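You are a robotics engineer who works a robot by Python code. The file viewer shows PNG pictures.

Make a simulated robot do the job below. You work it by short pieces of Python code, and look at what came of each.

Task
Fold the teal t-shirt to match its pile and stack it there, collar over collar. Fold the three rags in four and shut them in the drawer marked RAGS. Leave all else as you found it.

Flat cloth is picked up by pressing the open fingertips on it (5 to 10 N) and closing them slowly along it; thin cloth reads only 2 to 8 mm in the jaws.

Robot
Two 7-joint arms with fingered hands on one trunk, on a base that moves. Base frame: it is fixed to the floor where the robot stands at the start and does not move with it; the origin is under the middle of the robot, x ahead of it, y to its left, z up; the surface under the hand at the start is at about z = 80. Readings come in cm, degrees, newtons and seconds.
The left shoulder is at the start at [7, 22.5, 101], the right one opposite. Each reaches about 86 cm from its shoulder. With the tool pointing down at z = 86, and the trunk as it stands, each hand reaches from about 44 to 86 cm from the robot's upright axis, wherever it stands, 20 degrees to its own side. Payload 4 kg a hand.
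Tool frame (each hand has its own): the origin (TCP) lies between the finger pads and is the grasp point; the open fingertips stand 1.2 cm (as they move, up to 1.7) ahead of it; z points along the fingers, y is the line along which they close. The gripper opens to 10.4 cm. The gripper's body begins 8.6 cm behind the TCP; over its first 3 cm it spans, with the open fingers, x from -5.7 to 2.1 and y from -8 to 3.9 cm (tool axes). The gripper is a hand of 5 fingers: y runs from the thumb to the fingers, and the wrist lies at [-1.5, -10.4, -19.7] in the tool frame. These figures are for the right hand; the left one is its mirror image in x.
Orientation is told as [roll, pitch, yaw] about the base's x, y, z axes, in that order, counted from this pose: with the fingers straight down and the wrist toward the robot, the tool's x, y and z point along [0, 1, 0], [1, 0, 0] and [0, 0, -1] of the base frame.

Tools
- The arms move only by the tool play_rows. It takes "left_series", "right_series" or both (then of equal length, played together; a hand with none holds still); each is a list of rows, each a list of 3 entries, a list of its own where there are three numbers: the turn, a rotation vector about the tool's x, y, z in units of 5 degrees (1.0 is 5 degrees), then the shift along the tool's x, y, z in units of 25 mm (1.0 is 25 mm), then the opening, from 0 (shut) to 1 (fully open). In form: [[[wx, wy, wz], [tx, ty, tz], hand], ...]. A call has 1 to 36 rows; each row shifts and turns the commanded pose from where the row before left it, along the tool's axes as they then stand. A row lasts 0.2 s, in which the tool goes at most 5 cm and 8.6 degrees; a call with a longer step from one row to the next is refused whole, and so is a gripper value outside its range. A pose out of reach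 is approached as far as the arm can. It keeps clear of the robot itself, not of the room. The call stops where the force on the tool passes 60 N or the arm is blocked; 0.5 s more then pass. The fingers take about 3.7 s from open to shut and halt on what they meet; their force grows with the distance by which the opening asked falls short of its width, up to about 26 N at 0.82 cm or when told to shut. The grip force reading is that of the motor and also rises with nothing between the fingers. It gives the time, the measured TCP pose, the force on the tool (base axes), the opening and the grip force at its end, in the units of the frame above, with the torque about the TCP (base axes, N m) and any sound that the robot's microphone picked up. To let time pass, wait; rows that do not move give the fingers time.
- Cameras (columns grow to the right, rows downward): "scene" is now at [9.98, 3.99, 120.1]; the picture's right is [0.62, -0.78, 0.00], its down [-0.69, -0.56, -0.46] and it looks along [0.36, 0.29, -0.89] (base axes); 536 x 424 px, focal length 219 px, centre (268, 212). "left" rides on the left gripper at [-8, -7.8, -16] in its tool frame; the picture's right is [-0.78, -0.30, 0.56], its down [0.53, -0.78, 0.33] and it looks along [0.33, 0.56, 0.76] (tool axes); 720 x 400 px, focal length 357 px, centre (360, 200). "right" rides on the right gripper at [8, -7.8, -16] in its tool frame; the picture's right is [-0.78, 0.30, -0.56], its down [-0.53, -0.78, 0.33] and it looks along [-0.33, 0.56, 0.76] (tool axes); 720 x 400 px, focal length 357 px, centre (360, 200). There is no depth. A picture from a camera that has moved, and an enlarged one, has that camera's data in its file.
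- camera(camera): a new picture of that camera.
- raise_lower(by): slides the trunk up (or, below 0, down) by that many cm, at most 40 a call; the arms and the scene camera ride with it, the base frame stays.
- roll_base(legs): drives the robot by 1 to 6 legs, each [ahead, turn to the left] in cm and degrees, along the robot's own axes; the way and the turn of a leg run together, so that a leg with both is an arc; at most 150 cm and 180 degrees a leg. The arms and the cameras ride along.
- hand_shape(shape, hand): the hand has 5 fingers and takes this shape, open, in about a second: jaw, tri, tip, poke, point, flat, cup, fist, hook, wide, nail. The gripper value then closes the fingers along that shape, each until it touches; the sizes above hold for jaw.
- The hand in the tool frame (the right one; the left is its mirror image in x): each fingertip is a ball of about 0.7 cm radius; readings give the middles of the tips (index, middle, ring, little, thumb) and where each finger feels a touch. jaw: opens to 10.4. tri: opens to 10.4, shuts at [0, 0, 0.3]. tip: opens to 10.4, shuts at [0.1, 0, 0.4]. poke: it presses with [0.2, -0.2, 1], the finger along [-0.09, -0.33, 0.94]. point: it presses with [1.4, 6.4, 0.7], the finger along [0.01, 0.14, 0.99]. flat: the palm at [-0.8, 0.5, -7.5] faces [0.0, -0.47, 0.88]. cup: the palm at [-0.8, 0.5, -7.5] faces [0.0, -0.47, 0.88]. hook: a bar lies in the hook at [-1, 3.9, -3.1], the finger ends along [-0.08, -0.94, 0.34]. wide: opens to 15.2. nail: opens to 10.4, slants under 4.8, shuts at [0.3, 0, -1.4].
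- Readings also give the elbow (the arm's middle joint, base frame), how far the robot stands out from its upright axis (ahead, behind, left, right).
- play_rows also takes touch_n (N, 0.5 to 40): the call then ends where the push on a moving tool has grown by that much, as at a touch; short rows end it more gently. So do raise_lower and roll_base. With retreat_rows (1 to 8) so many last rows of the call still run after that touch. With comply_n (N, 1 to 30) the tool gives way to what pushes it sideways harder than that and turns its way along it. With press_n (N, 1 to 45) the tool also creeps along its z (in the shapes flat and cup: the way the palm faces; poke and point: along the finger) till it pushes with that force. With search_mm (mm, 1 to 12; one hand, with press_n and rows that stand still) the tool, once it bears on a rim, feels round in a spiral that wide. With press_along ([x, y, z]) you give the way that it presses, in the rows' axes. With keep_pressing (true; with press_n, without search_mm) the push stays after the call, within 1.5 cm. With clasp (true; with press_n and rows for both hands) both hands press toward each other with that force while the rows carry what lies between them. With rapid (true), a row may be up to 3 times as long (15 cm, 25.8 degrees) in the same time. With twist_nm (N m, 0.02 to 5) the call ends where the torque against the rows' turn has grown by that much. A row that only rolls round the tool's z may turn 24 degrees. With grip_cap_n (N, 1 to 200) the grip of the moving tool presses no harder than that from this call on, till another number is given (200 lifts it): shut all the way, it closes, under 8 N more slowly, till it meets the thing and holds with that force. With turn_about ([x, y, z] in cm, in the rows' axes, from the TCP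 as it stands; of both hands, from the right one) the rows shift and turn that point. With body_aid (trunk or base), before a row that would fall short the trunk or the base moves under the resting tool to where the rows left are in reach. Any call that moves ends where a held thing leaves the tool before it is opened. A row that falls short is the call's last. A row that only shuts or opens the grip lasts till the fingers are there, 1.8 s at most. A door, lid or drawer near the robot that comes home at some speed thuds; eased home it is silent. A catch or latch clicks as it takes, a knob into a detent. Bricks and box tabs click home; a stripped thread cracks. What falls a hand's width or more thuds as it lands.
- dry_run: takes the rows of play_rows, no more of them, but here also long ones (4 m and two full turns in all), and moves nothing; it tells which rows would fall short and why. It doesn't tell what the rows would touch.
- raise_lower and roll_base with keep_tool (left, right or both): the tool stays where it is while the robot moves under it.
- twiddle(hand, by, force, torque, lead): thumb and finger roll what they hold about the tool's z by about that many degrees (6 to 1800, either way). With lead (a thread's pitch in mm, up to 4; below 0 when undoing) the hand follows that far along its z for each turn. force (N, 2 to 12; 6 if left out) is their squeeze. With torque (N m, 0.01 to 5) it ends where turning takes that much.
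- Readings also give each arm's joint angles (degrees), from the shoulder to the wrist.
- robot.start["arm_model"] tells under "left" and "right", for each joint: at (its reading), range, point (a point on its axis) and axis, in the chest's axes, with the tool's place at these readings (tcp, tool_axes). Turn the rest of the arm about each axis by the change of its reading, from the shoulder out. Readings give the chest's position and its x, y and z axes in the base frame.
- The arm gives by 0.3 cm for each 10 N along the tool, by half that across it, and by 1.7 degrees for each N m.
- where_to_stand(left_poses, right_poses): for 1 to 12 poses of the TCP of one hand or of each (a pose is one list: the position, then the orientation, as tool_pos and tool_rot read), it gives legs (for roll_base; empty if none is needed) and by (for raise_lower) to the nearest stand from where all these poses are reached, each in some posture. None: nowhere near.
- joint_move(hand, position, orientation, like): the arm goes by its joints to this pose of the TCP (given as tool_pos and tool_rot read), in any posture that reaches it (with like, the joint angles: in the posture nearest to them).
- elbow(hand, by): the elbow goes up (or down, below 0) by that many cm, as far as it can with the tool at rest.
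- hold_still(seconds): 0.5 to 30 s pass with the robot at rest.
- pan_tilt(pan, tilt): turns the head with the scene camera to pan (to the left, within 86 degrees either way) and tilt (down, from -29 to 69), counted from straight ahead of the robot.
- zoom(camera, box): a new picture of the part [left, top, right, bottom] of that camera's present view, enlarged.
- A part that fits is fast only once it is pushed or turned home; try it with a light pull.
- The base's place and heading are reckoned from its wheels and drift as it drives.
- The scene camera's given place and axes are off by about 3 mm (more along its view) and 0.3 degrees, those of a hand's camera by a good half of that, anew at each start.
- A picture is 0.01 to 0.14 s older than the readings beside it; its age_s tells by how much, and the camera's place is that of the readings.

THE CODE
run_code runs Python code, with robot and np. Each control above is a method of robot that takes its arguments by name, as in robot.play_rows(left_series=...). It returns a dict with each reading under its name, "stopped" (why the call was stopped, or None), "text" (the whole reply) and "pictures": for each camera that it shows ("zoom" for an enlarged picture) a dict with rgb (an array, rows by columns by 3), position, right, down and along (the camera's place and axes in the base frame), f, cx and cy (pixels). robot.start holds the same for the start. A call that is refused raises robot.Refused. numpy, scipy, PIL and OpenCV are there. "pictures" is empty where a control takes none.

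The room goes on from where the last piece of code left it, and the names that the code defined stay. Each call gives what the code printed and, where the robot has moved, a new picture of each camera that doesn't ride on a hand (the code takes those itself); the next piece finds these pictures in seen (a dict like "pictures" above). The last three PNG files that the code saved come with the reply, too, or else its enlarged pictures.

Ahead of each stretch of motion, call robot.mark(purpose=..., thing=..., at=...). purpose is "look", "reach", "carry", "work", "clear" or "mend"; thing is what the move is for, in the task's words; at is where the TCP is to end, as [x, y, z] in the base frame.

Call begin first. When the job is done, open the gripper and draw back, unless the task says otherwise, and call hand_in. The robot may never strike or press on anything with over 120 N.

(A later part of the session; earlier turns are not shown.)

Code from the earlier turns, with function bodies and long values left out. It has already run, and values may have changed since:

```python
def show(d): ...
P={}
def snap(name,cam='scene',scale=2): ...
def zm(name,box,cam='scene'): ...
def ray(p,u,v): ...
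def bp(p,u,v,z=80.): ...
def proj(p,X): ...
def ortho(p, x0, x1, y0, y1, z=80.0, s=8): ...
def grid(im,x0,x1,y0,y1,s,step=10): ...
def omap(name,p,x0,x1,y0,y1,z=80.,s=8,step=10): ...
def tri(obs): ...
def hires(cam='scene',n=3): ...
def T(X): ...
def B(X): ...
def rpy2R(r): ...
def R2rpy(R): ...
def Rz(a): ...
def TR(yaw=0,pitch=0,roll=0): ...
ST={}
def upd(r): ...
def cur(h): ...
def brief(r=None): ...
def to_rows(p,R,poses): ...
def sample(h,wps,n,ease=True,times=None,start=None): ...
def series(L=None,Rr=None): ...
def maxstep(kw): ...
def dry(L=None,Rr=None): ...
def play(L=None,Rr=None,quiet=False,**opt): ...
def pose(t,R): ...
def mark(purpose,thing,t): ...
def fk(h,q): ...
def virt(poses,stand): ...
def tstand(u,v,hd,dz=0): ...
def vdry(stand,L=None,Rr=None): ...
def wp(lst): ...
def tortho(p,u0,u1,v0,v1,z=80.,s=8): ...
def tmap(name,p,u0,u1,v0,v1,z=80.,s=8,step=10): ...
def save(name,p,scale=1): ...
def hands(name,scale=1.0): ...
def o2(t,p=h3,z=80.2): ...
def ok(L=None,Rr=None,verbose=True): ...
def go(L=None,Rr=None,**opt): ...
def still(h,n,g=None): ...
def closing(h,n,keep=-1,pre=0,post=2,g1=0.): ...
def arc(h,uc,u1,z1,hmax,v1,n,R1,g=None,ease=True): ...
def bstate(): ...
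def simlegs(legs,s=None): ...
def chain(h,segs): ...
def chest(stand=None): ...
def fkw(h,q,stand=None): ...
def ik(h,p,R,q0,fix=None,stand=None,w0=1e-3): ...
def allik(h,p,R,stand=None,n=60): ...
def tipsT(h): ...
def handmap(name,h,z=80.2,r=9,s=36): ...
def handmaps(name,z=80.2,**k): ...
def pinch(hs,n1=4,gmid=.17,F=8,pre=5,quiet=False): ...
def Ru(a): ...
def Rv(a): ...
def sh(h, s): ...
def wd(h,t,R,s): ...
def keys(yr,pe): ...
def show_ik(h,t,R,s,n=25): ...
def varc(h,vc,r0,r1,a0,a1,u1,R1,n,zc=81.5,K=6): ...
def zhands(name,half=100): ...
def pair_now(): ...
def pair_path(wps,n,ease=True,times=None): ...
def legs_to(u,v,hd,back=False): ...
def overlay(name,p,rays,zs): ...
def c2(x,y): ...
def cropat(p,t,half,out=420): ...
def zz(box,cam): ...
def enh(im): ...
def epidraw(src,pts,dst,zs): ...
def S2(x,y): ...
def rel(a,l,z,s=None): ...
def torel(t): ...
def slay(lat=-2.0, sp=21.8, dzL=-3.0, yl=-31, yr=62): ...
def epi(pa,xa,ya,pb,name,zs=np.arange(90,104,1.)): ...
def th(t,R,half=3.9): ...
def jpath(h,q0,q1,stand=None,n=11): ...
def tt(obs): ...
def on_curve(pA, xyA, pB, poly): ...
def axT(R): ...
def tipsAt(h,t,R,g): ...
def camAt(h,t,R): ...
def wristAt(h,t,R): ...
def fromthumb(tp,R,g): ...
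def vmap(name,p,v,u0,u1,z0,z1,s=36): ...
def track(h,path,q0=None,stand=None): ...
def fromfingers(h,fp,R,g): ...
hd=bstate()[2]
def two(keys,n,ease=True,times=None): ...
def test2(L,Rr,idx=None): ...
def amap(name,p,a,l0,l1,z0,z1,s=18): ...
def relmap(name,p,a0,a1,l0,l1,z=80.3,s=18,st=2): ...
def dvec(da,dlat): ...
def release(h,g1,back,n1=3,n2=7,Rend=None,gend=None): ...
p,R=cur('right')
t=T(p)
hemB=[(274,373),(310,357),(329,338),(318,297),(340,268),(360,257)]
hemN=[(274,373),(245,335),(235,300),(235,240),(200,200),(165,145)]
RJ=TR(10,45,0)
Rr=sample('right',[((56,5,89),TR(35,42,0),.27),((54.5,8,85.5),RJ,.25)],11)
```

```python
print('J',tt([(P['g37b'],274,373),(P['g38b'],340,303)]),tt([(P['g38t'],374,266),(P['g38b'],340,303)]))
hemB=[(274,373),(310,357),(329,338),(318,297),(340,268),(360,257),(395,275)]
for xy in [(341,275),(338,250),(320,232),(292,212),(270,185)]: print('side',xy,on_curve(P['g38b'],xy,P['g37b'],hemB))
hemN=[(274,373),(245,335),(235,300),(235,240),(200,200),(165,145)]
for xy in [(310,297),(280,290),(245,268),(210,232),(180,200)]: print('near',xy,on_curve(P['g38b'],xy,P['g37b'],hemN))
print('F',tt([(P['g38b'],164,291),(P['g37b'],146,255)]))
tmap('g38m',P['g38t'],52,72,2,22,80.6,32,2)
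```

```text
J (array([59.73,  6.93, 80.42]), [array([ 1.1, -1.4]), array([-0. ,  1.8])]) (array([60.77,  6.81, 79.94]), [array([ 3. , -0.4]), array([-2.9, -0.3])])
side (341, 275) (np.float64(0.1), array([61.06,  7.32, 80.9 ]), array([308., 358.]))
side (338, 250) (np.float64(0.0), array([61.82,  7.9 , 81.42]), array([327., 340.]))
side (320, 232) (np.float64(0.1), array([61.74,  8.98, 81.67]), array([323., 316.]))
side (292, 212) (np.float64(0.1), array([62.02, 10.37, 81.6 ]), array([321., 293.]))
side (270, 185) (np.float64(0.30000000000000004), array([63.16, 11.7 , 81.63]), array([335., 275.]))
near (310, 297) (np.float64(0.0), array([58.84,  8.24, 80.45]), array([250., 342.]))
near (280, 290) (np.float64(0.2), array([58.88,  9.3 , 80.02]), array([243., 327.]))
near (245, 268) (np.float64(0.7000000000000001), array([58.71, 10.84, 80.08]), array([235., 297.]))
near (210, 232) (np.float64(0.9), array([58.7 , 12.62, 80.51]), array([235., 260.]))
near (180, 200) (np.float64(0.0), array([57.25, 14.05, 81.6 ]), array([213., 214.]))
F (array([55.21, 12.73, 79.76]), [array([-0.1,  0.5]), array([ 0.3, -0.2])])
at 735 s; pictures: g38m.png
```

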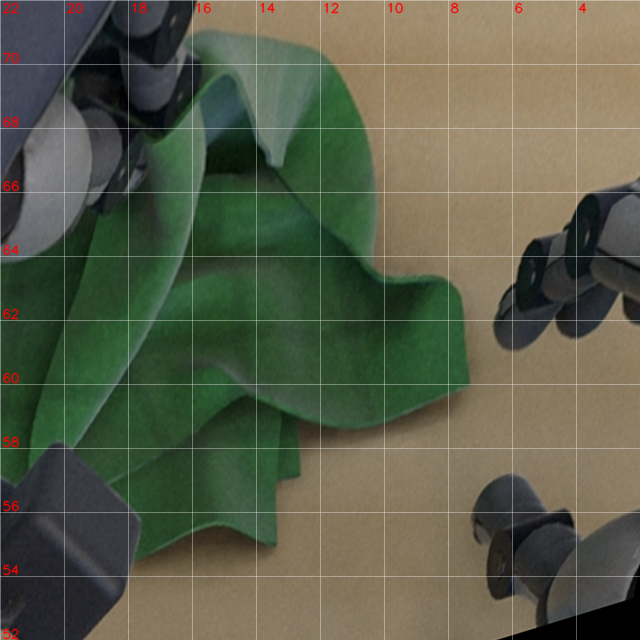

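```python
for RJ in [TR(-15,3,0),TR(-15,3,8),TR(-5,3,0),TR(-15,10,0)]:
    gj=np.array([61.3,8.5,81.35])
    Rr=sample('right',[((59.5,8,85.5),TR(-5,20,0),.3),(gj+[0,0,2],RJ,.3),(gj,RJ,.3)],12)
    print(test2(None,Rr),tipsAt('right',gj,RJ,.3).round(1).tolist(),camAt('right',gj,RJ).round(0))
print(camAt('left',T(cur('left')[0]),cur('left')[1]))
```

```text
NOT OK ['right hand would fall short: row 3, 4, 5, 6, 7, 8, 9, 10 (row 3: joint 5 at its end (1 is at the shoulder); short by 0.3 cm and 2.0 degrees; another posture of the arm reaches the last pose; with body_aid the robot looks for a place from which the rows are in reach)']
right [[112, 48, -147, 121, 164, 55, -49], [111, 48, -147, 113, 164, 44, -42], [109, 42, -147, 96, 164, 20, -26], [106, 41, -147, 95, 164, 20, -25]] elb z [115, 114, 114, 113] maxerr 15.08
False [[63.7, 8.5, 81.1], [63.2, 6.8, 81.1], [62.9, 5.2, 81.5], [62.3, 3.8, 83.0], [59.0, 9.1, 81.0]] [55. 18. 97.]
NOT OK ['right hand would fall short: row 3, 4, 5, 6, 7, 8, 9, 10 (row 3: joint 5 at its end (1 is at the shoulder); short by 0.3 cm and 2.0 degrees; another posture of the arm reaches the last pose; with body_aid the robot looks for a place from which the rows are in reach)']
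right [[112, 48, -147, 121, 164, 55, -48], [111, 48, -147, 113, 164, 43, -41], [110, 41, -147, 94, 164, 14, -20], [107, 40, -147, 93, 164, 14, -18]] elb z [115, 114, 115, 114] maxerr 12.37
False [[63.7, 8.5, 81.2], [63.3, 6.9, 80.9], [62.9, 5.2, 81.1], [62.3, 3.7, 82.4], [59.0, 9.1, 81.0]] [54. 16. 98.]
NOT OK ['right hand would fall short: row 4, 5, 6, 7, 8, 9, 10 (row 4: joint 3, 5 at its end (1 is at the shoulder); short by 1.0 cm and 5.0 degrees; another posture of the arm reaches the last pose; with body_aid the robot looks for a place from which the rows are in reach)']
right [[112, 48, -147, 122, 164, 55, -49], [111, 48, -147, 114, 164, 45, -43], [110, 40, -147, 92, 164, 10, -29], [108, 39, -147, 91, 164, 11, -29]] elb z [115, 114, 115, 114] maxerr 12.64
False [[63.6, 8.9, 81.1], [63.5, 7.2, 81.1], [63.4, 5.6, 81.5], [63.1, 4.1, 83.0], [59.0, 8.7, 81.0]] [53. 17. 97.]
NOT OK ['right hand would fall short: row 4, 5, 6, 7, 8, 9, 10 (row 4: joint 3, 5 at its end (1 is at the shoulder); short by 0.8 cm and 4.0 degrees; another posture of the arm reaches the last pose; with body_aid the robot looks for a place from which the rows are in reach)']
right [[112, 48, -147, 122, 164, 56, -49], [111, 48, -147, 115, 164, 47, -44], [107, 45, -147, 106, 164, 38, -33], [105, 43, -147, 104, 164, 39, -32]] elb z [115, 114, 113, 112] maxerr 13.63
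False [[63.7, 8.5, 81.4], [63.3, 6.8, 81.4], [62.9, 5.2, 81.8], [62.1, 3.9, 83.2], [59.1, 9.1, 80.7]] [53. 19. 96.]
[41.85 24.49 97.02]
at 735 s; pictures: scene
```

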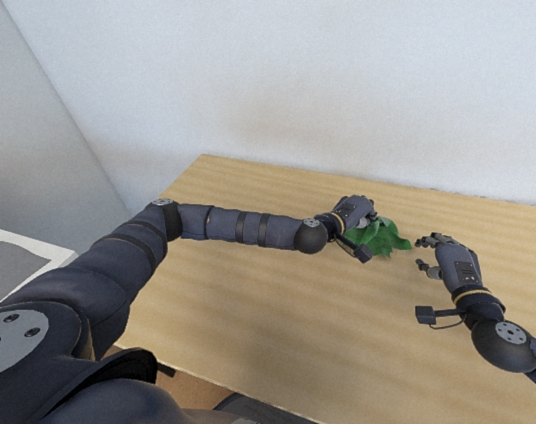

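```python
for via,RJ in [(((56,4,88),TR(42,40,5)),TR(30,3,15)),(((56,4,88),TR(38,35,15)),TR(25,3,15)),(((56,4,88),TR(45,35,10)),TR(25,3,15)),(((57,4,88),TR(35,30,25)),TR(20,3,20))]:
    gj=np.array([61.2,7.9,81.4])
    Rr=sample('right',[(via[0],via[1],.3),(gj+[0,-.5,3.5],RJ,.3)],14)
    print(test2(None,Rr),tipsAt('right',gj,RJ,.3).round(1).tolist(),camAt('right',gj,RJ).round(0))
```

```text
right [[67, 75, -89, 116, 136, 12, -57], [59, 69, -68, 98, 133, -26, -52], [78, 59, -83, 90, 108, -39, -16], [82, 50, -88, 82, 105, -47, -6]] elb z [104, 101, 104, 105] maxerr 0.08
True [[62.8, 9.6, 81.3], [63.7, 8.2, 80.8], [64.6, 6.8, 80.8], [65.4, 5.1, 81.9], [59.1, 6.8, 81.0]] [52.  7. 98.]
right [[72, 75, -93, 116, 148, 12, -64], [71, 69, -82, 95, 149, -29, -60], [93, 59, -105, 91, 120, -30, -17], [98, 49, -112, 85, 114, -35, -2]] elb z [104, 103, 108, 110] maxerr 0.03
True [[63.0, 9.5, 81.3], [63.7, 8.0, 80.8], [64.5, 6.5, 80.8], [65.1, 4.8, 81.9], [59.0, 7.0, 81.0]] [52.  7. 98.]
right [[71, 75, -92, 116, 145, 10, -64], [70, 68, -81, 93, 148, -33, -64], [91, 59, -102, 91, 119, -32, -19], [97, 50, -110, 85, 112, -36, -1]] elb z [104, 103, 108, 110] maxerr 0.03
True [[63.0, 9.5, 81.3], [63.7, 8.0, 80.8], [64.5, 6.5, 80.8], [65.1, 4.8, 81.9], [59.0, 7.0, 81.0]] [52.  7. 98.]
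right [[76, 75, -97, 116, 155, 11, -67], [79, 65, -93, 87, 162, -37, -65], [100, 57, -117, 88, 141, -28, -28], [109, 46, -130, 85, 135, -25, -9]] elb z [105, 105, 110, 114] maxerr 0.01
True [[63.1, 9.3, 81.4], [63.7, 7.8, 80.8], [64.4, 6.3, 80.6], [64.9, 4.4, 81.5], [59.0, 7.2, 81.0]] [52.  7. 99.]
at 735 s; pictures: scene
```

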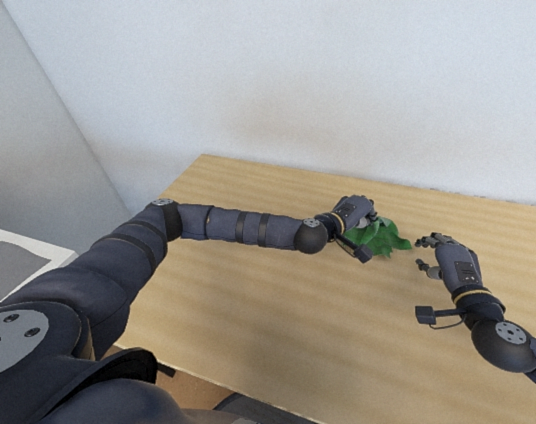

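```python
RJ=TR(25,1,8); gj=np.array([61.3,7.9,81.3])
Rr=sample('right',[((56,4,88),TR(42,40,5),.3),(gj+[0,-.3,3],RJ,.3)],14)
print(test2(None,Rr),tipsAt('right',gj,RJ,.3).round(1).tolist())
r=go(None,Rr)
zm('g39b',[220,150,440,370],'right')
handmap('g39m','right',81,r=8,s=40)
```

```text
right [[65, 75, -87, 115, 135, 10, -56], [63, 69, -73, 100, 126, -24, -45], [81, 59, -87, 95, 93, -37, 0], [85, 50, -90, 88, 88, -47, 10]] elb z [103, 102, 105, 106] maxerr 0.07
True [[63.1, 9.4, 81.1], [63.8, 7.9, 80.8], [64.6, 6.4, 81.0], [65.2, 4.9, 82.2], [59.2, 6.9, 81.0]]
t 738.5 stopped None base [-11.02, 30.9, 16.6] chest z 108.29
  left T [58.94 20.43 88.5 ] rot [-20.1 -40.3 -20. ] F [0.5, 0.0, 0.6] w 0.0 ff 26.1 elb [38. 66. 96.] q [65, 27, -84, 108, -8, -49, 94]
  right T [61.28  7.65 84.25] rot [ 7.9 -0.8 25.1] F [-0.5, 0.5, 0.4] w 3.03 ff 0.0 elb [ 26. -15.  99.] q [65, 46, -61, 88, 76, -61, 8]
  > right joints allow a turn about the tool's z of: [160.0, -90.0]
at 739 s; pictures: scene, g39b.png, g39m.png
```

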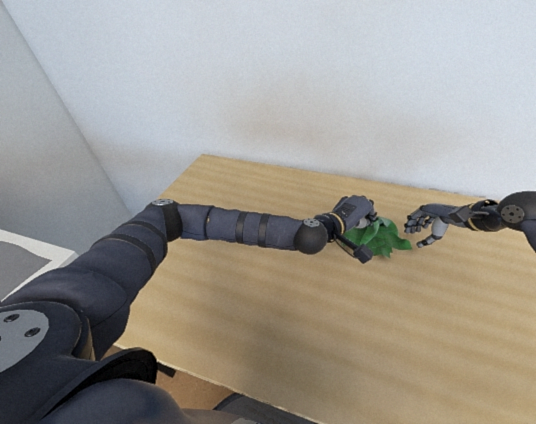

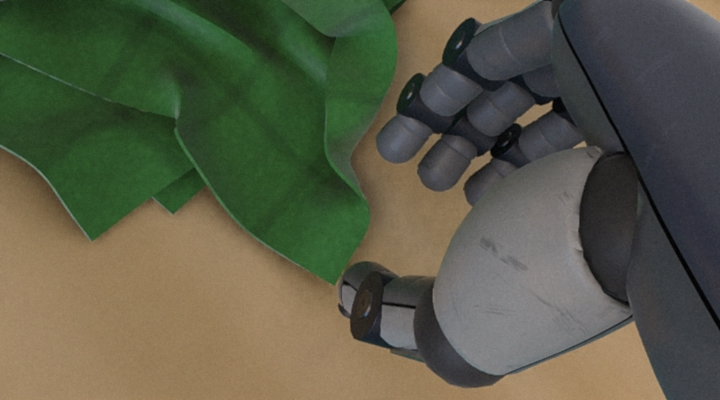

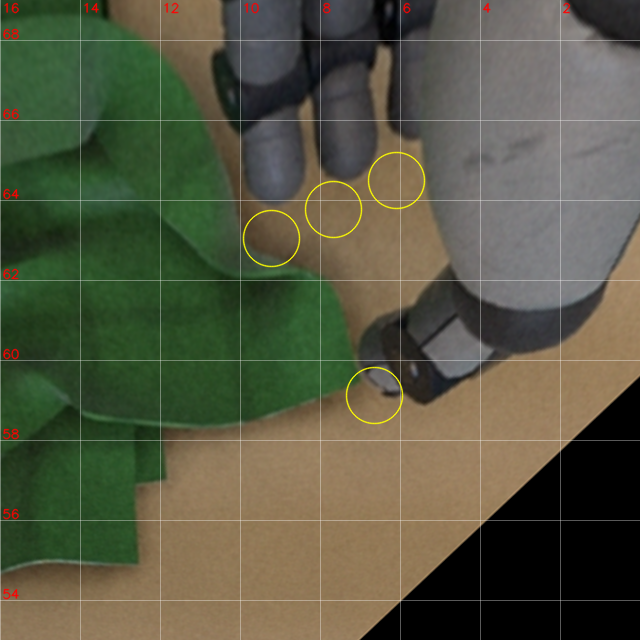

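```python
RJ=TR(12,0,5); gj=np.array([61.55,8.4,81.3])
Rr=sample('right',[(gj,RJ,.3)],5)
r=go(None,Rr,quiet=True)
r=go(None,closing('right',4,keep=-0.5,post=1,g1=.1))
zm('g40b',[260,170,440,350],'right')
print(tipsT('right'))
```

```text
t 741.4 stopped None base [-11.02, 30.9, 16.6] chest z 108.29
  left T [58.94 20.43 88.5 ] rot [-20.1 -40.3 -20. ] F [0.7, 0.1, 0.4] w 0.0 ff 25.6 elb [38. 66. 96.] q [65, 27, -84, 108, -8, -49, 94]
  right T [60.82  8.21 81.28] rot [ 5.  -0.1 12.2] F [2.3, 0.0, 2.2] w 0.9 ff 8.4 elb [ 26. -15.  98.] q [62, 46, -64, 94, 58, -62, 30]
  > right joints allow a turn about the tool's z of: [160.0, -110.0]
[[61.93  9.11 80.97]
 [61.8   7.32 81.01]
 [62.3   5.71 80.97]
 [62.85  4.11 82.12]
 [61.12  8.27 81.61]]
at 741 s; pictures: scene, g40b.png
```

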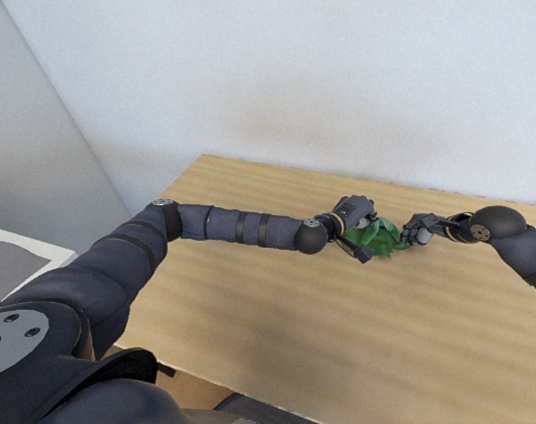

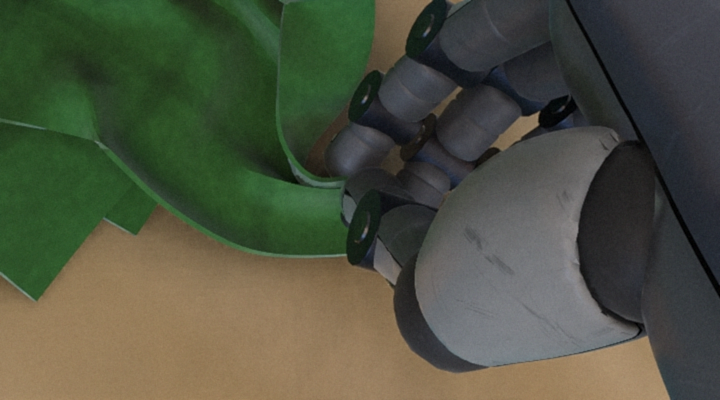

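```python
r=go(None,still('right',2,0.),quiet=True)
Rr=sample('right',[((60.5,8.3,85.5),TR(12,8,5),0)],5)
r=go(None,Rr)
zm('g41b',[220,130,460,390],'right')
zm('g41t',[365,195,435,265],'scene')
zm('g41a',[380,120,620,330],'left')
```

```text
t 744.0 stopped None base [-11.02, 30.9, 16.6] chest z 108.29
  left T [58.92 20.42 88.5 ] rot [-20.1 -40.3 -20. ] F [0.6, -0.1, 0.4] w 0.0 ff 26.0 elb [38. 66. 96.] q [65, 27, -84, 108, -8, -49, 94]
  right T [60.48  8.3  85.54] rot [ 5.2 -8.2 12.2] F [1.2, 0.9, -1.4] w 0.0 ff 3.5 elb [ 24. -16.  98.] q [62, 50, -60, 102, 55, -59, 34]
  > right joints allow a turn about the tool's z of: [150.0, -170.0]
at 744 s; pictures: scene, g41b.png, g41t.png, g41a.png
```

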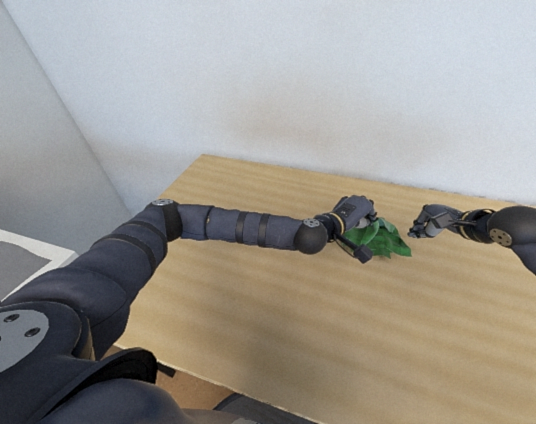

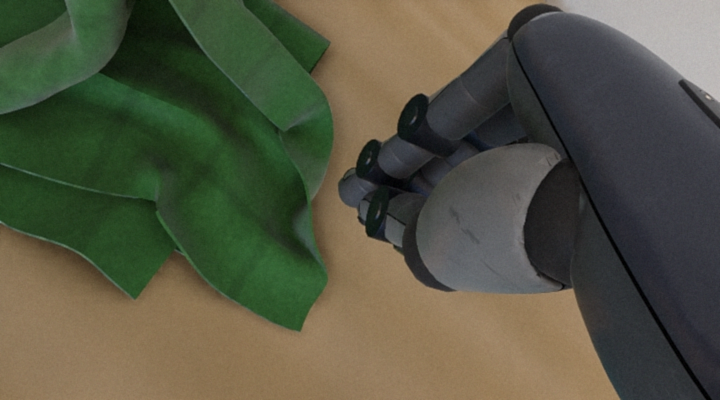

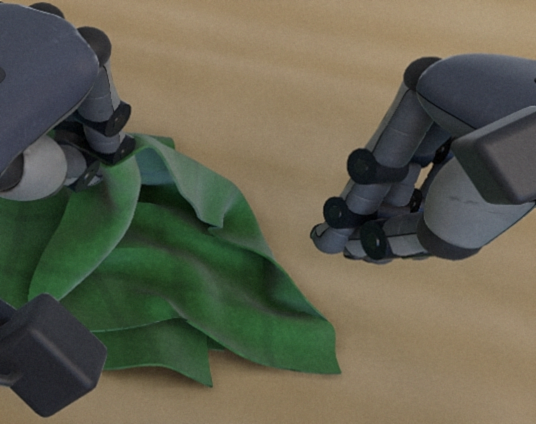

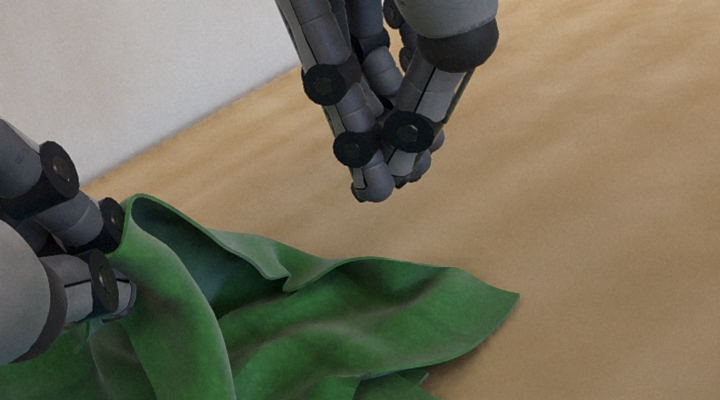

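```python
mark('mend','green rag',(62,29,102))
L=sample('left',[((61,24,95),TR(-20,35,-10),0),((63,28,102),TR(-20,28,0),0)],11)
Rr=sample('right',[((59,3,89),TR(10,5,25),.35)],11)
print(test2(L,Rr))
r=go(L,Rr)
hands('g42')
zm('g42t',[290,130,450,290],'scene')
```

```text
left [[71, 28, -84, 110, 2, -55, 89], [81, 29, -83, 110, 17, -62, 81], [90, 29, -82, 108, 31, -68, 73], [92, 29, -81, 107, 35, -70, 70]] elb z [98, 103, 108, 109] maxerr 0.0
right [[61, 52, -59, 101, 62, -57, 31], [60, 55, -56, 98, 73, -55, 25], [59, 57, -53, 94, 84, -55, 20], [59, 58, -52, 93, 87, -55, 18]] elb z [98, 99, 99, 99] maxerr 0.0
True
t 747.2 stopped None base [-11.02, 30.9, 16.6] chest z 108.36
  left T [ 63.    28.07 102.02] rot [  0.1 -28.1 -20.1] F [-0.7, -0.7, -2.2] w 0.0 ff 26.5 elb [ 41.  66. 110.] q [93, 29, -82, 107, 35, -70, 70]
  right T [59.04  3.   89.03] rot [24.9 -4.8  9.7] F [2.3, 1.1, -1.2] w 3.43 ff 0.0 elb [ 20. -19. 100.] q [60, 58, -53, 93, 87, -55, 18]
  > left joints allow a turn about the tool's z of: [210.0, -120.0]
  > right joints allow a turn about the tool's z of: [160.0, -100.0]
at 748 s; pictures: scene, g42.png, g42t.png
```

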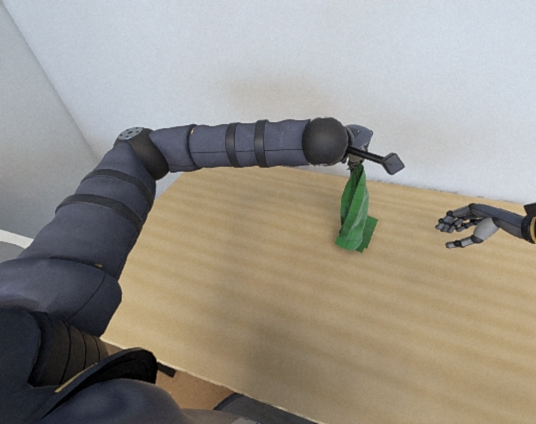

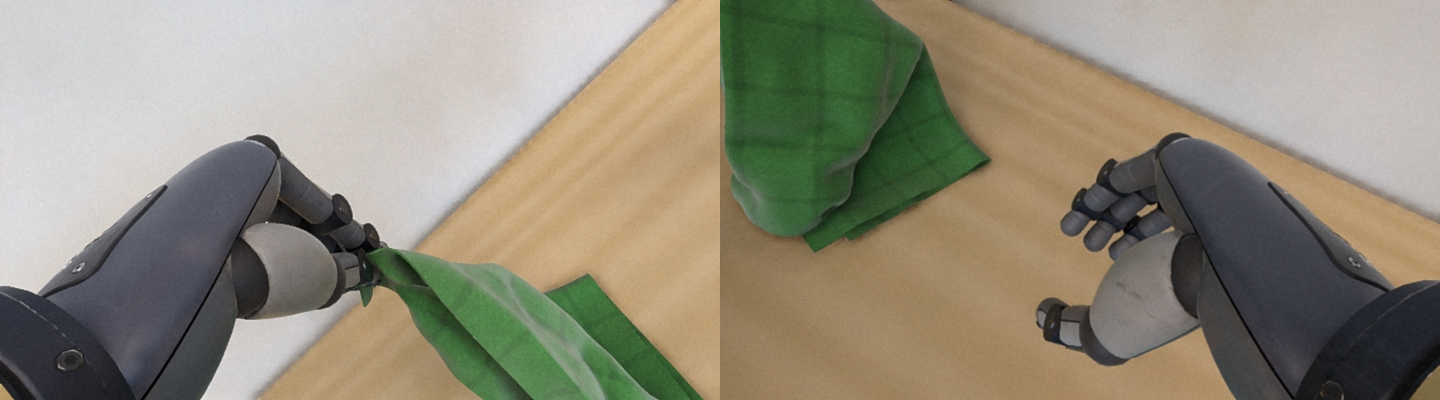

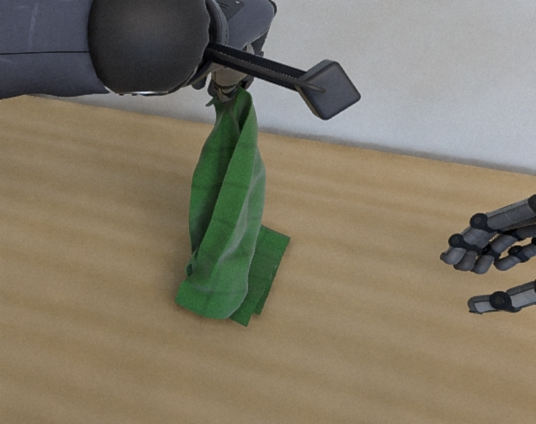

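```python
zm('g42b',[0,120,220,290],'right')
zm('g42u',[328,212,384,258],'scene')
```

```text
at 748 s; pictures: g42b.png, g42u.png
```

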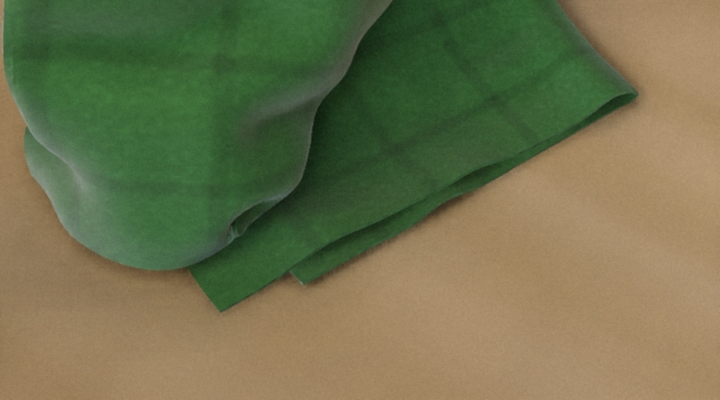

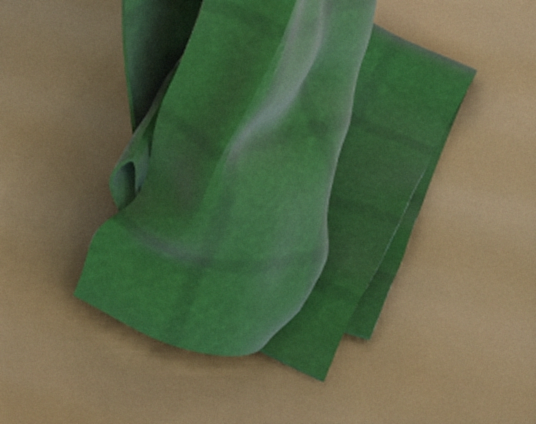

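```python
zm('g42a',[320,210,460,340],'left')
zm('g42v',[338,150,378,190],'scene')
print('J',T(bp(P['g42u'],73,294,80.5)),T(bp(P['g42u'],73,294,82)))
print('F',T(bp(P['g42u'],324,381,80.3)),T(bp(P['g42b'],221,311,80.3)))
hem=[(73,294),(130,326),(190,348),(245,355),(290,325),(325,260)]
for xy in [(25,135),(35,185),(65,232),(110,260),(160,270),(215,255)]: print(xy,on_curve(P['g42b'],xy,P['g42u'],hem))
```

```text
J [55.79 27.88 80.5 ] [54.51 28.08 82.  ]
F [54.85 20.47 80.3 ] [54.62 19.78 80.3 ]
(25, 135) (np.float64(25.299999999999997), array([55.5 , 28.08, 81.31]), array([ 73., 294.]))
(35, 185) (np.float64(0.2), array([53.86, 22.25, 85.63]), array([314., 280.]))
(65, 232) (np.float64(0.2), array([54.05, 24.46, 81.35]), array([193., 348.]))
(110, 260) (np.float64(11.1), array([54.17, 22.92, 81.27]), array([245., 355.]))
(160, 270) (np.float64(21.4), array([54.96, 22.6 , 80.14]), array([245., 355.]))
(215, 255) (np.float64(0.5), array([56.19, 22.42, 79.03]), array([245., 355.]))
at 748 s; pictures: g42a.png, g42v.png
```

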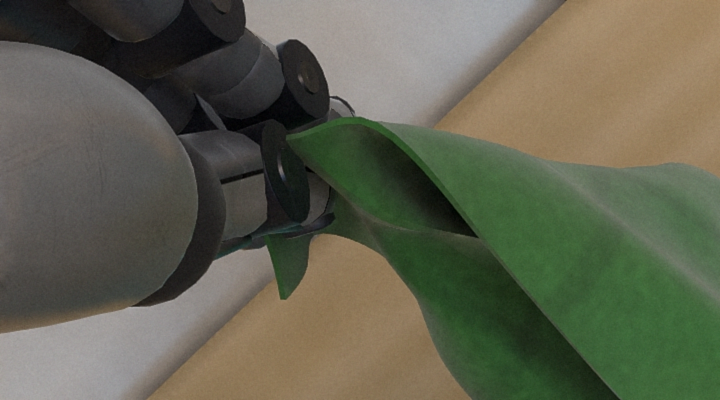

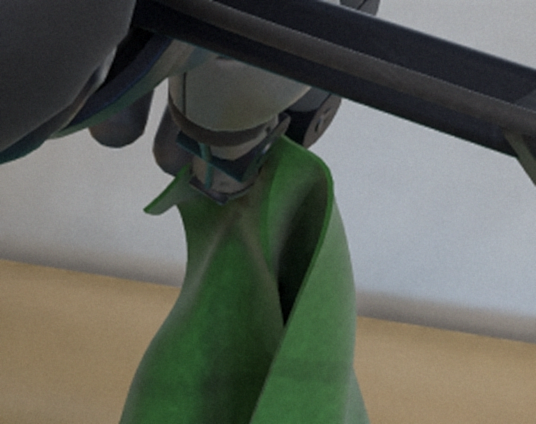

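```python
mark('mend','green rag',(61,12,109))
r=robot.raise_lower(by=7); upd(r)
L=sample('left',[((61.5,21,109.5),TR(0,25,-5),0),((61,12,109.3),TR(15,22,-10),0)],14)
Rr=sample('right',[((54,-10,92),TR(5,5,40),.35)],14)
print(test2(L,Rr))
r=go(L,Rr)
r=robot.hold_still(seconds=0.6); upd(r)
hands('g43')
zm('g43t',[320,140,480,300],'scene')
```

```text
left [[94, 21, -82, 104, 34, -80, 78], [95, 8, -82, 94, 33, -92, 88], [95, -4, -82, 81, 33, -97, 93], [95, -12, -82, 71, 32, -98, 95]] elb z [117, 118, 118, 118] maxerr 0.0
right [[56, 62, -51, 91, 95, -52, 12], [49, 67, -46, 87, 108, -51, 1], [44, 69, -43, 82, 117, -52, -8], [41, 69, -41, 79, 122, -54, -12]] elb z [106, 106, 106, 106] maxerr 0.0
True
t 753.2 stopped None base [-11.02, 30.9, 16.6] chest z 115.24
  left T [ 60.98  12.06 109.43] rot [-10.1 -21.8  14.9] F [1.0, -0.4, -1.2] w 0.0 ff 26.2 elb [ 40.  43. 121.] q [100, -11, -87, 71, 39, -95, 99]
  right T [ 53.99 -10.05  92.05] rot [39.9 -5.1  5.1] F [2.3, 3.3, -0.2] w 3.43 ff 0.1 elb [ 13. -21. 106.] q [41, 69, -40, 78, 122, -54, -12]
  > left joints allow a turn about the tool's z of: [150.0, -20.0]
  > right joints allow a turn about the tool's z of: [150.0, -70.0]
at 754 s; pictures: scene, g43.png, g43t.png
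```

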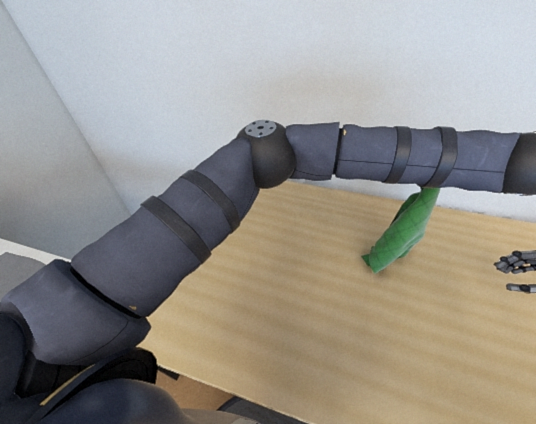

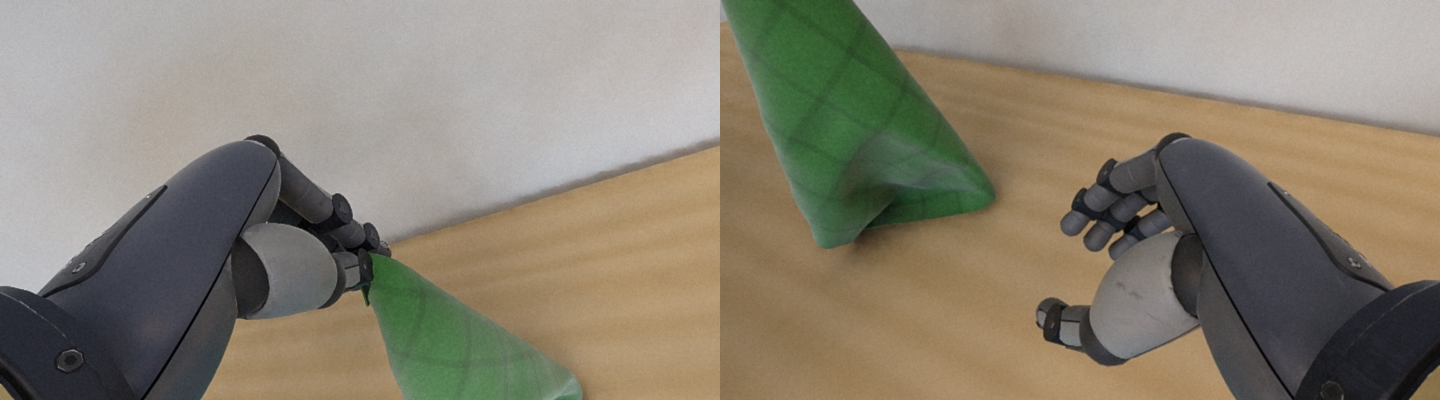

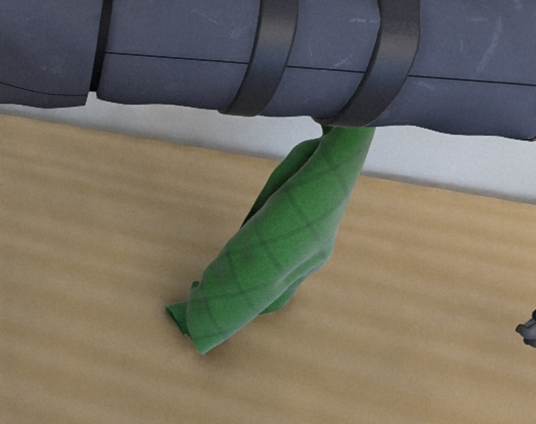

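```python
for RLx in [TR(50,30,-25),TR(45,35,-30),TR(55,40,-30)]:
    L=sample('left',[((59,19,116),TR(25,26,-15),0),((58,29,121.5),RLx,0)],16)
    print(test2(L,None),camAt('left',(58,29,121.5),RLx).round(0),wristAt('left',(58,29,121.5),RLx).round(0))
```

```text
left [[104, -6, -85, 81, 40, -103, 104], [107, -1, -83, 88, 39, -113, 109], [119, 3, -94, 92, 53, -115, 124], [123, 5, -98, 93, 57, -115, 129]] elb z [123, 124, 131, 133] maxerr 0.01
True [ 48.  17. 133.] [ 39.  22. 131.]
left [[103, -6, -85, 80, 39, -103, 103], [106, 0, -84, 90, 38, -111, 109], [114, 7, -90, 99, 41, -115, 121], [118, 9, -94, 102, 44, -115, 126]] elb z [122, 124, 128, 130] maxerr 0.01
True [ 45.  18. 132.] [ 37.  24. 129.]
left [[104, -5, -84, 82, 40, -105, 104], [108, 0, -85, 90, 38, -115, 111], [124, 1, -102, 94, 52, -115, 130], [128, 0, -108, 95, 56, -115, 136]] elb z [123, 125, 133, 135] maxerr 0.01
True [ 47.  15. 130.] [ 38.  20. 127.]
at 755 s; pictures: scene
```

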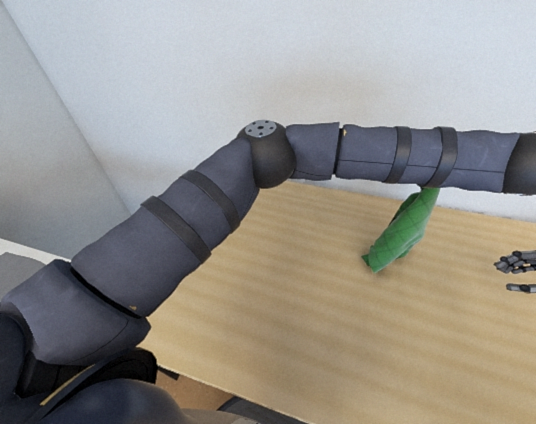

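```python
zm('g43u',[352,222,412,282],'scene')
zm('g43b',[60,130,300,280],'right')
for xy in [(203,352),(166,308),(195,282),(330,260),(275,311)]: print(xy,T(bp(P['g43t'],*xy,80.3)).round(1))
print(tt([(P['g43t'],203,352),(P['g43R'],105,247)]))
```

```text
(203, 352) [54.6 14.8 80.3]
(166, 308) [59.4 18.7 80.3]
(195, 282) [64.3 15.3 80.3]
(330, 260) [72.9 -0.9 80.3]
(275, 311) [62.7  6.6 80.3]
(array([53.08, 15.38, 81.96]), [array([0.3, 2.6]), array([ 0.6, -2.8])])
at 755 s; pictures: g43u.png, g43b.png
```

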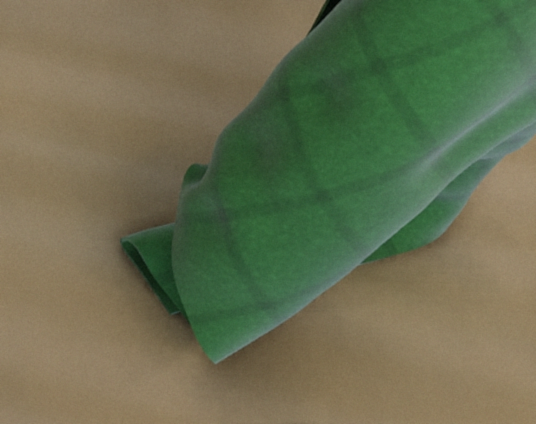

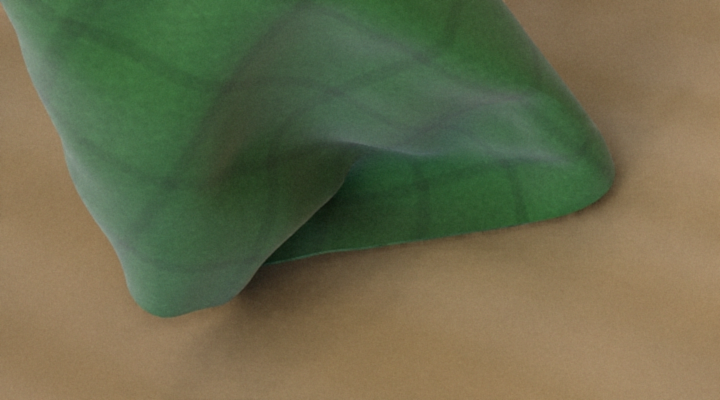

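```python
cp=ST['chest position']; stand=(cp[0],cp[1],16.2,8)
for z in [83,84,85,86]: print(T(bp(P['g43u'],216,363,z)).round(1),np.linalg.norm(bp(P['g43u'],216,363,z)-cur('left')[0]).round(1))
for ang in [(-90,0,65),(-85,0,70),(-100,0,65)]:
    R=TR(*ang); A=axT(R); g=np.array([52.5,15.5,86]); pre=g-A[:,2]*6
    Rr=chain('right',[([((50,-3,90),TR(-10,0,72),.3),((46,6,89.5),TR(-50,0,72),.3),(pre,R,.33)],20),([(g,R,.28)],4)])
    tr=track('right',Rr,stand=stand); print(ang,[ (t[2].round(0).tolist()) for t in tr[3::4]],[t[0].round(0).tolist() for t in tr[7::8]],round(max(t[1] for t in tr),2))
```

```text
[52.4 16.  83. ] 28.1
[51.7 16.3 84. ] 27.4
[51.  16.7 85. ] 26.8
[50.2 17.  86. ] 26.3
(-90, 0, 65) [[10.0, -19.0, 108.0], [3.0, -18.0, 105.0], [-3.0, -12.0, 100.0], [-4.0, 0.0, 93.0], [-0.0, 15.0, 91.0], [5.0, 15.0, 91.0]] [[-7.0, 59.0, -17.0, 96.0, 153.0, -20.0, -26.0], [-20.0, 19.0, -21.0, 123.0, 132.0, 45.0, -41.0], [-5.0, -8.0, -27.0, 99.0, 107.0, 65.0, -35.0]] 0.01
(-85, 0, 70) [[10.0, -19.0, 108.0], [4.0, -18.0, 106.0], [-3.0, -14.0, 101.0], [-5.0, -1.0, 94.0], [-2.0, 13.0, 91.0], [3.0, 14.0, 91.0]] [[-4.0, 59.0, -19.0, 93.0, 153.0, -24.0, -26.0], [-22.0, 22.0, -19.0, 122.0, 133.0, 38.0, -38.0], [-8.0, -6.0, -25.0, 100.0, 104.0, 56.0, -30.0]] 0.01
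(-100, 0, 65) [[9.0, -19.0, 108.0], [2.0, -18.0, 105.0], [-4.0, -10.0, 98.0], [-4.0, 5.0, 92.0], [2.0, 19.0, 92.0], [7.0, 18.0, 91.0]] [[-11.0, 57.0, -15.0, 101.0, 153.0, -14.0, -27.0], [-19.0, 10.0, -24.0, 121.0, 122.0, 52.0, -41.0], [-3.0, -14.0, -26.0, 93.0, 99.0, 73.0, -30.0]] 0.01
at 755 s; pictures: none, as the robot has not moved
```

```python
mark('reach','green rag',(52.5,15.5,86.3))
r=robot.raise_lower(by=8,keep_tool='both'); brief(r)
for ang in [(-85,0,62),(-75,0,65),(-85,0,55)]:
    R=TR(*ang); A=axT(R); g=np.array([52.0,15.8,86.3]); pre=g-A[:,2]*5.5
    Rr=chain('right',[([((50,-2,90.5),TR(-10,0,72),.33),((46.5,7,89.5),TR(-48,0,70),.36),(pre,R,.4)],20),([(g,R,.3)],4)])
    print(ang,test2(None,Rr))
```

```text
t 756.5 stopped None base [-11.02, 30.9, 16.6] chest z 123.29
  left T [ 60.96  12.13 109.33] rot [-10.1 -21.9  14.9] F [0.5, 0.0, 0.0] w 0.0 ff 25.6 elb [ 41.  44. 125.] q [93, -11, -94, 73, 34, -92, 106]
  right T [ 53.99 -10.01  92.05] rot [39.9 -5.1  5.1] F [2.2, 1.1, 0.0] w 3.43 ff 0.0 elb [ 13. -20. 111.] q [35, 64, -41, 72, 124, -50, -23]
right [[3, 60, -25, 88, 153, -31, -25], [-19, 44, -18, 120, 147, 25, -33], [-13, 7, -32, 119, 121, 66, -44], [-4, -1, -32, 104, 117, 69, -40]] elb z [106, 99, 90, 90] maxerr 0.01
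(-85, 0, 62) True
right [[7, 60, -27, 83, 152, -37, -24], [-18, 50, -16, 116, 150, 15, -31], [-15, 16, -29, 121, 128, 56, -43], [-6, 6, -31, 108, 122, 58, -40]] elb z [106, 102, 91, 90] maxerr 0.01
(-75, 0, 65) True
right [[2, 60, -24, 89, 153, -29, -25], [-19, 42, -19, 120, 146, 27, -34], [-8, 8, -34, 121, 127, 76, -51], [0, 1, -34, 106, 124, 77, -48]] elb z [106, 99, 90, 90] maxerr 0.01
(-85, 0, 55) True
at 757 s; pictures: scene
```

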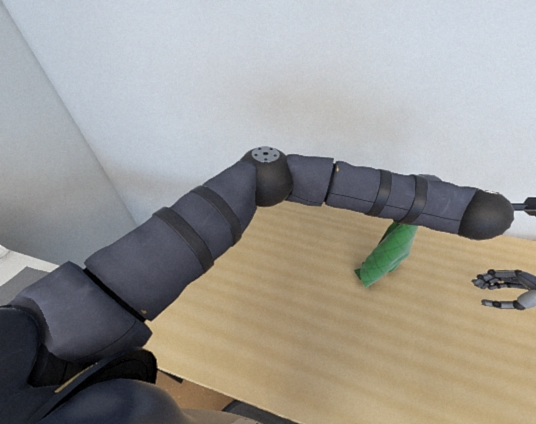

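```python
RF=TR(-85,0,62); A=axT(RF); g=np.array([52.0,15.8,86.3]); pre=g-A[:,2]*5.5
Rr=sample('right',[((50,-2,90.5),TR(-10,0,72),.33),((46.5,7,89.5),TR(-48,0,70),.36),(pre,RF,.4)],20)
r=go(None,Rr)
zm('g44b',[200,110,470,370],'right')
zm('g44u',[335,235,415,315],'scene')
print(tipsT('right'))
```

```text
t 760.9 stopped None base [-11.02, 30.9, 16.6] chest z 123.31
  left T [ 60.98  12.12 109.39] rot [-10.1 -21.9  14.9] F [0.3, 1.1, -0.9] w 0.0 ff 26.5 elb [ 41.  43. 125.] q [93, -11, -93, 73, 34, -92, 106]
  right T [47.2  15.36 88.94] rot [ 62.1   0.2 -85. ] F [1.8, 2.6, 0.2] w 3.98 ff 0.0 elb [ 5.  4. 91.] q [-3, 12, -44, 116, 122, 84, -37]
  > right joints allow a turn about the tool's z of: [50.0, -210.0]
[[48.14 12.66 89.25]
 [47.25 12.61 87.66]
 [46.22 12.5  86.42]
 [44.4  12.17 85.72]
 [47.26 18.18 88.79]]
at 761 s; pictures: scene, g44b.png, g44u.png
```

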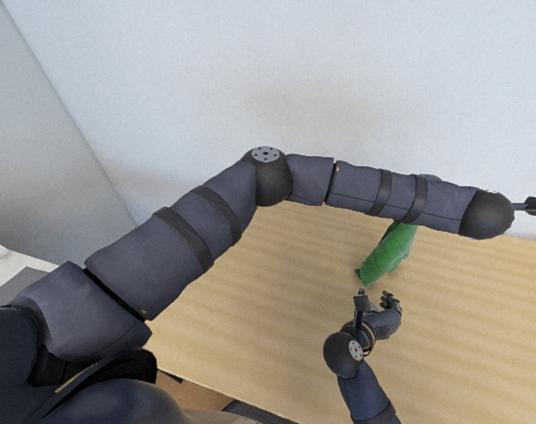

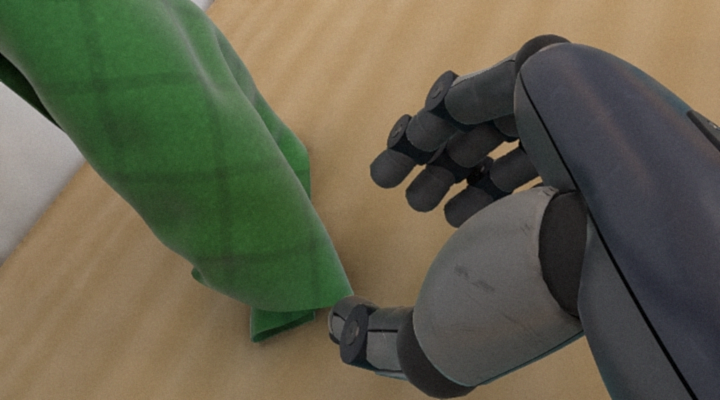

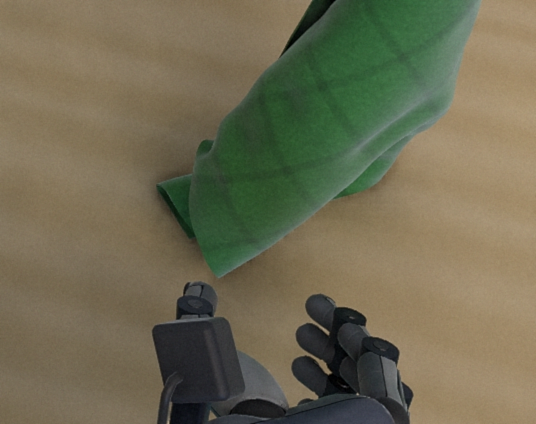

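```python
epi(P['g44u'],217,279,P['g43b'],'ep1',zs=np.arange(80,89,1.))
epi(P['g44u'],217,279,P['g44b'],'ep2',zs=np.arange(80,89,1.))
print(tt([(P['g44u'],217,279),(P['g43u'],216,363)]))
for z in [82,83,84,85]: print(T(bp(P['g44u'],217,279,z)).round(1))
```

```text
(array([51.95, 16.21, 83.63]), [array([0.2, 0.2]), array([-0.3, -0.2])])
[53.  15.7 82. ]
[52.3 16.  83. ]
[51.7 16.3 84. ]
[51.1 16.6 85. ]
at 761 s; pictures: ep1.png, ep2.png
```

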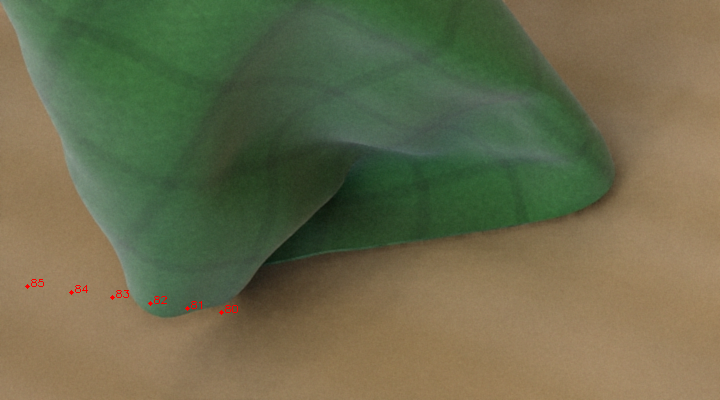

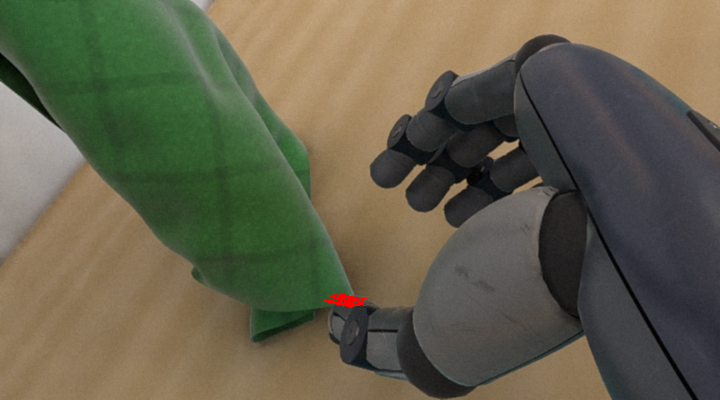

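```python
def fromthumbR(tp,R,g): return fromthumb(tp,R,g)
RF=TR(-88,0,60)
a=fromthumb((51,19.2,86.3),RF,.6); b=fromthumb((54.6,19.2,85.3),RF,.6)
Rr=sample('right',[(a,RF,.6),(b,RF,.6)],8)
print(test2(None,Rr))
r=go(None,Rr)
zm('g45b',[200,130,470,400],'right')
zm('g45u',[335,235,415,315],'scene')
print(tipsT('right'))
```

```text
right [[0, 9, -42, 109, 123, 83, -36], [3, 7, -41, 104, 124, 83, -35], [7, 6, -40, 99, 125, 81, -34], [7, 6, -40, 98, 125, 80, -34]] elb z [90, 90, 90, 90] maxerr 0.0
True
t 762.9 stopped None base [-11.02, 30.9, 16.6] chest z 123.3
  left T [ 60.96  12.14 109.39] rot [-10.2 -21.9  14.9] F [-0.8, 0.3, -1.2] w 0.0 ff 26.3 elb [ 41.  44. 125.] q [93, -11, -93, 73, 34, -92, 106]
  right T [54.49 15.31 85.43] rot [ 60.1   0.1 -88.1] F [1.6, 0.0, 2.4] w 6.29 ff 0.0 elb [11.  7. 91.] q [8, 6, -41, 98, 126, 81, -33]
  > right joints allow a turn about the tool's z of: [50.0, -210.0]
[[55.28 11.55 85.68]
 [54.39 11.5  84.31]
 [53.35 11.43 82.98]
 [51.3  11.   82.29]
 [54.64 19.21 85.36]]
at 763 s; pictures: scene, g45b.png, g45u.png
```

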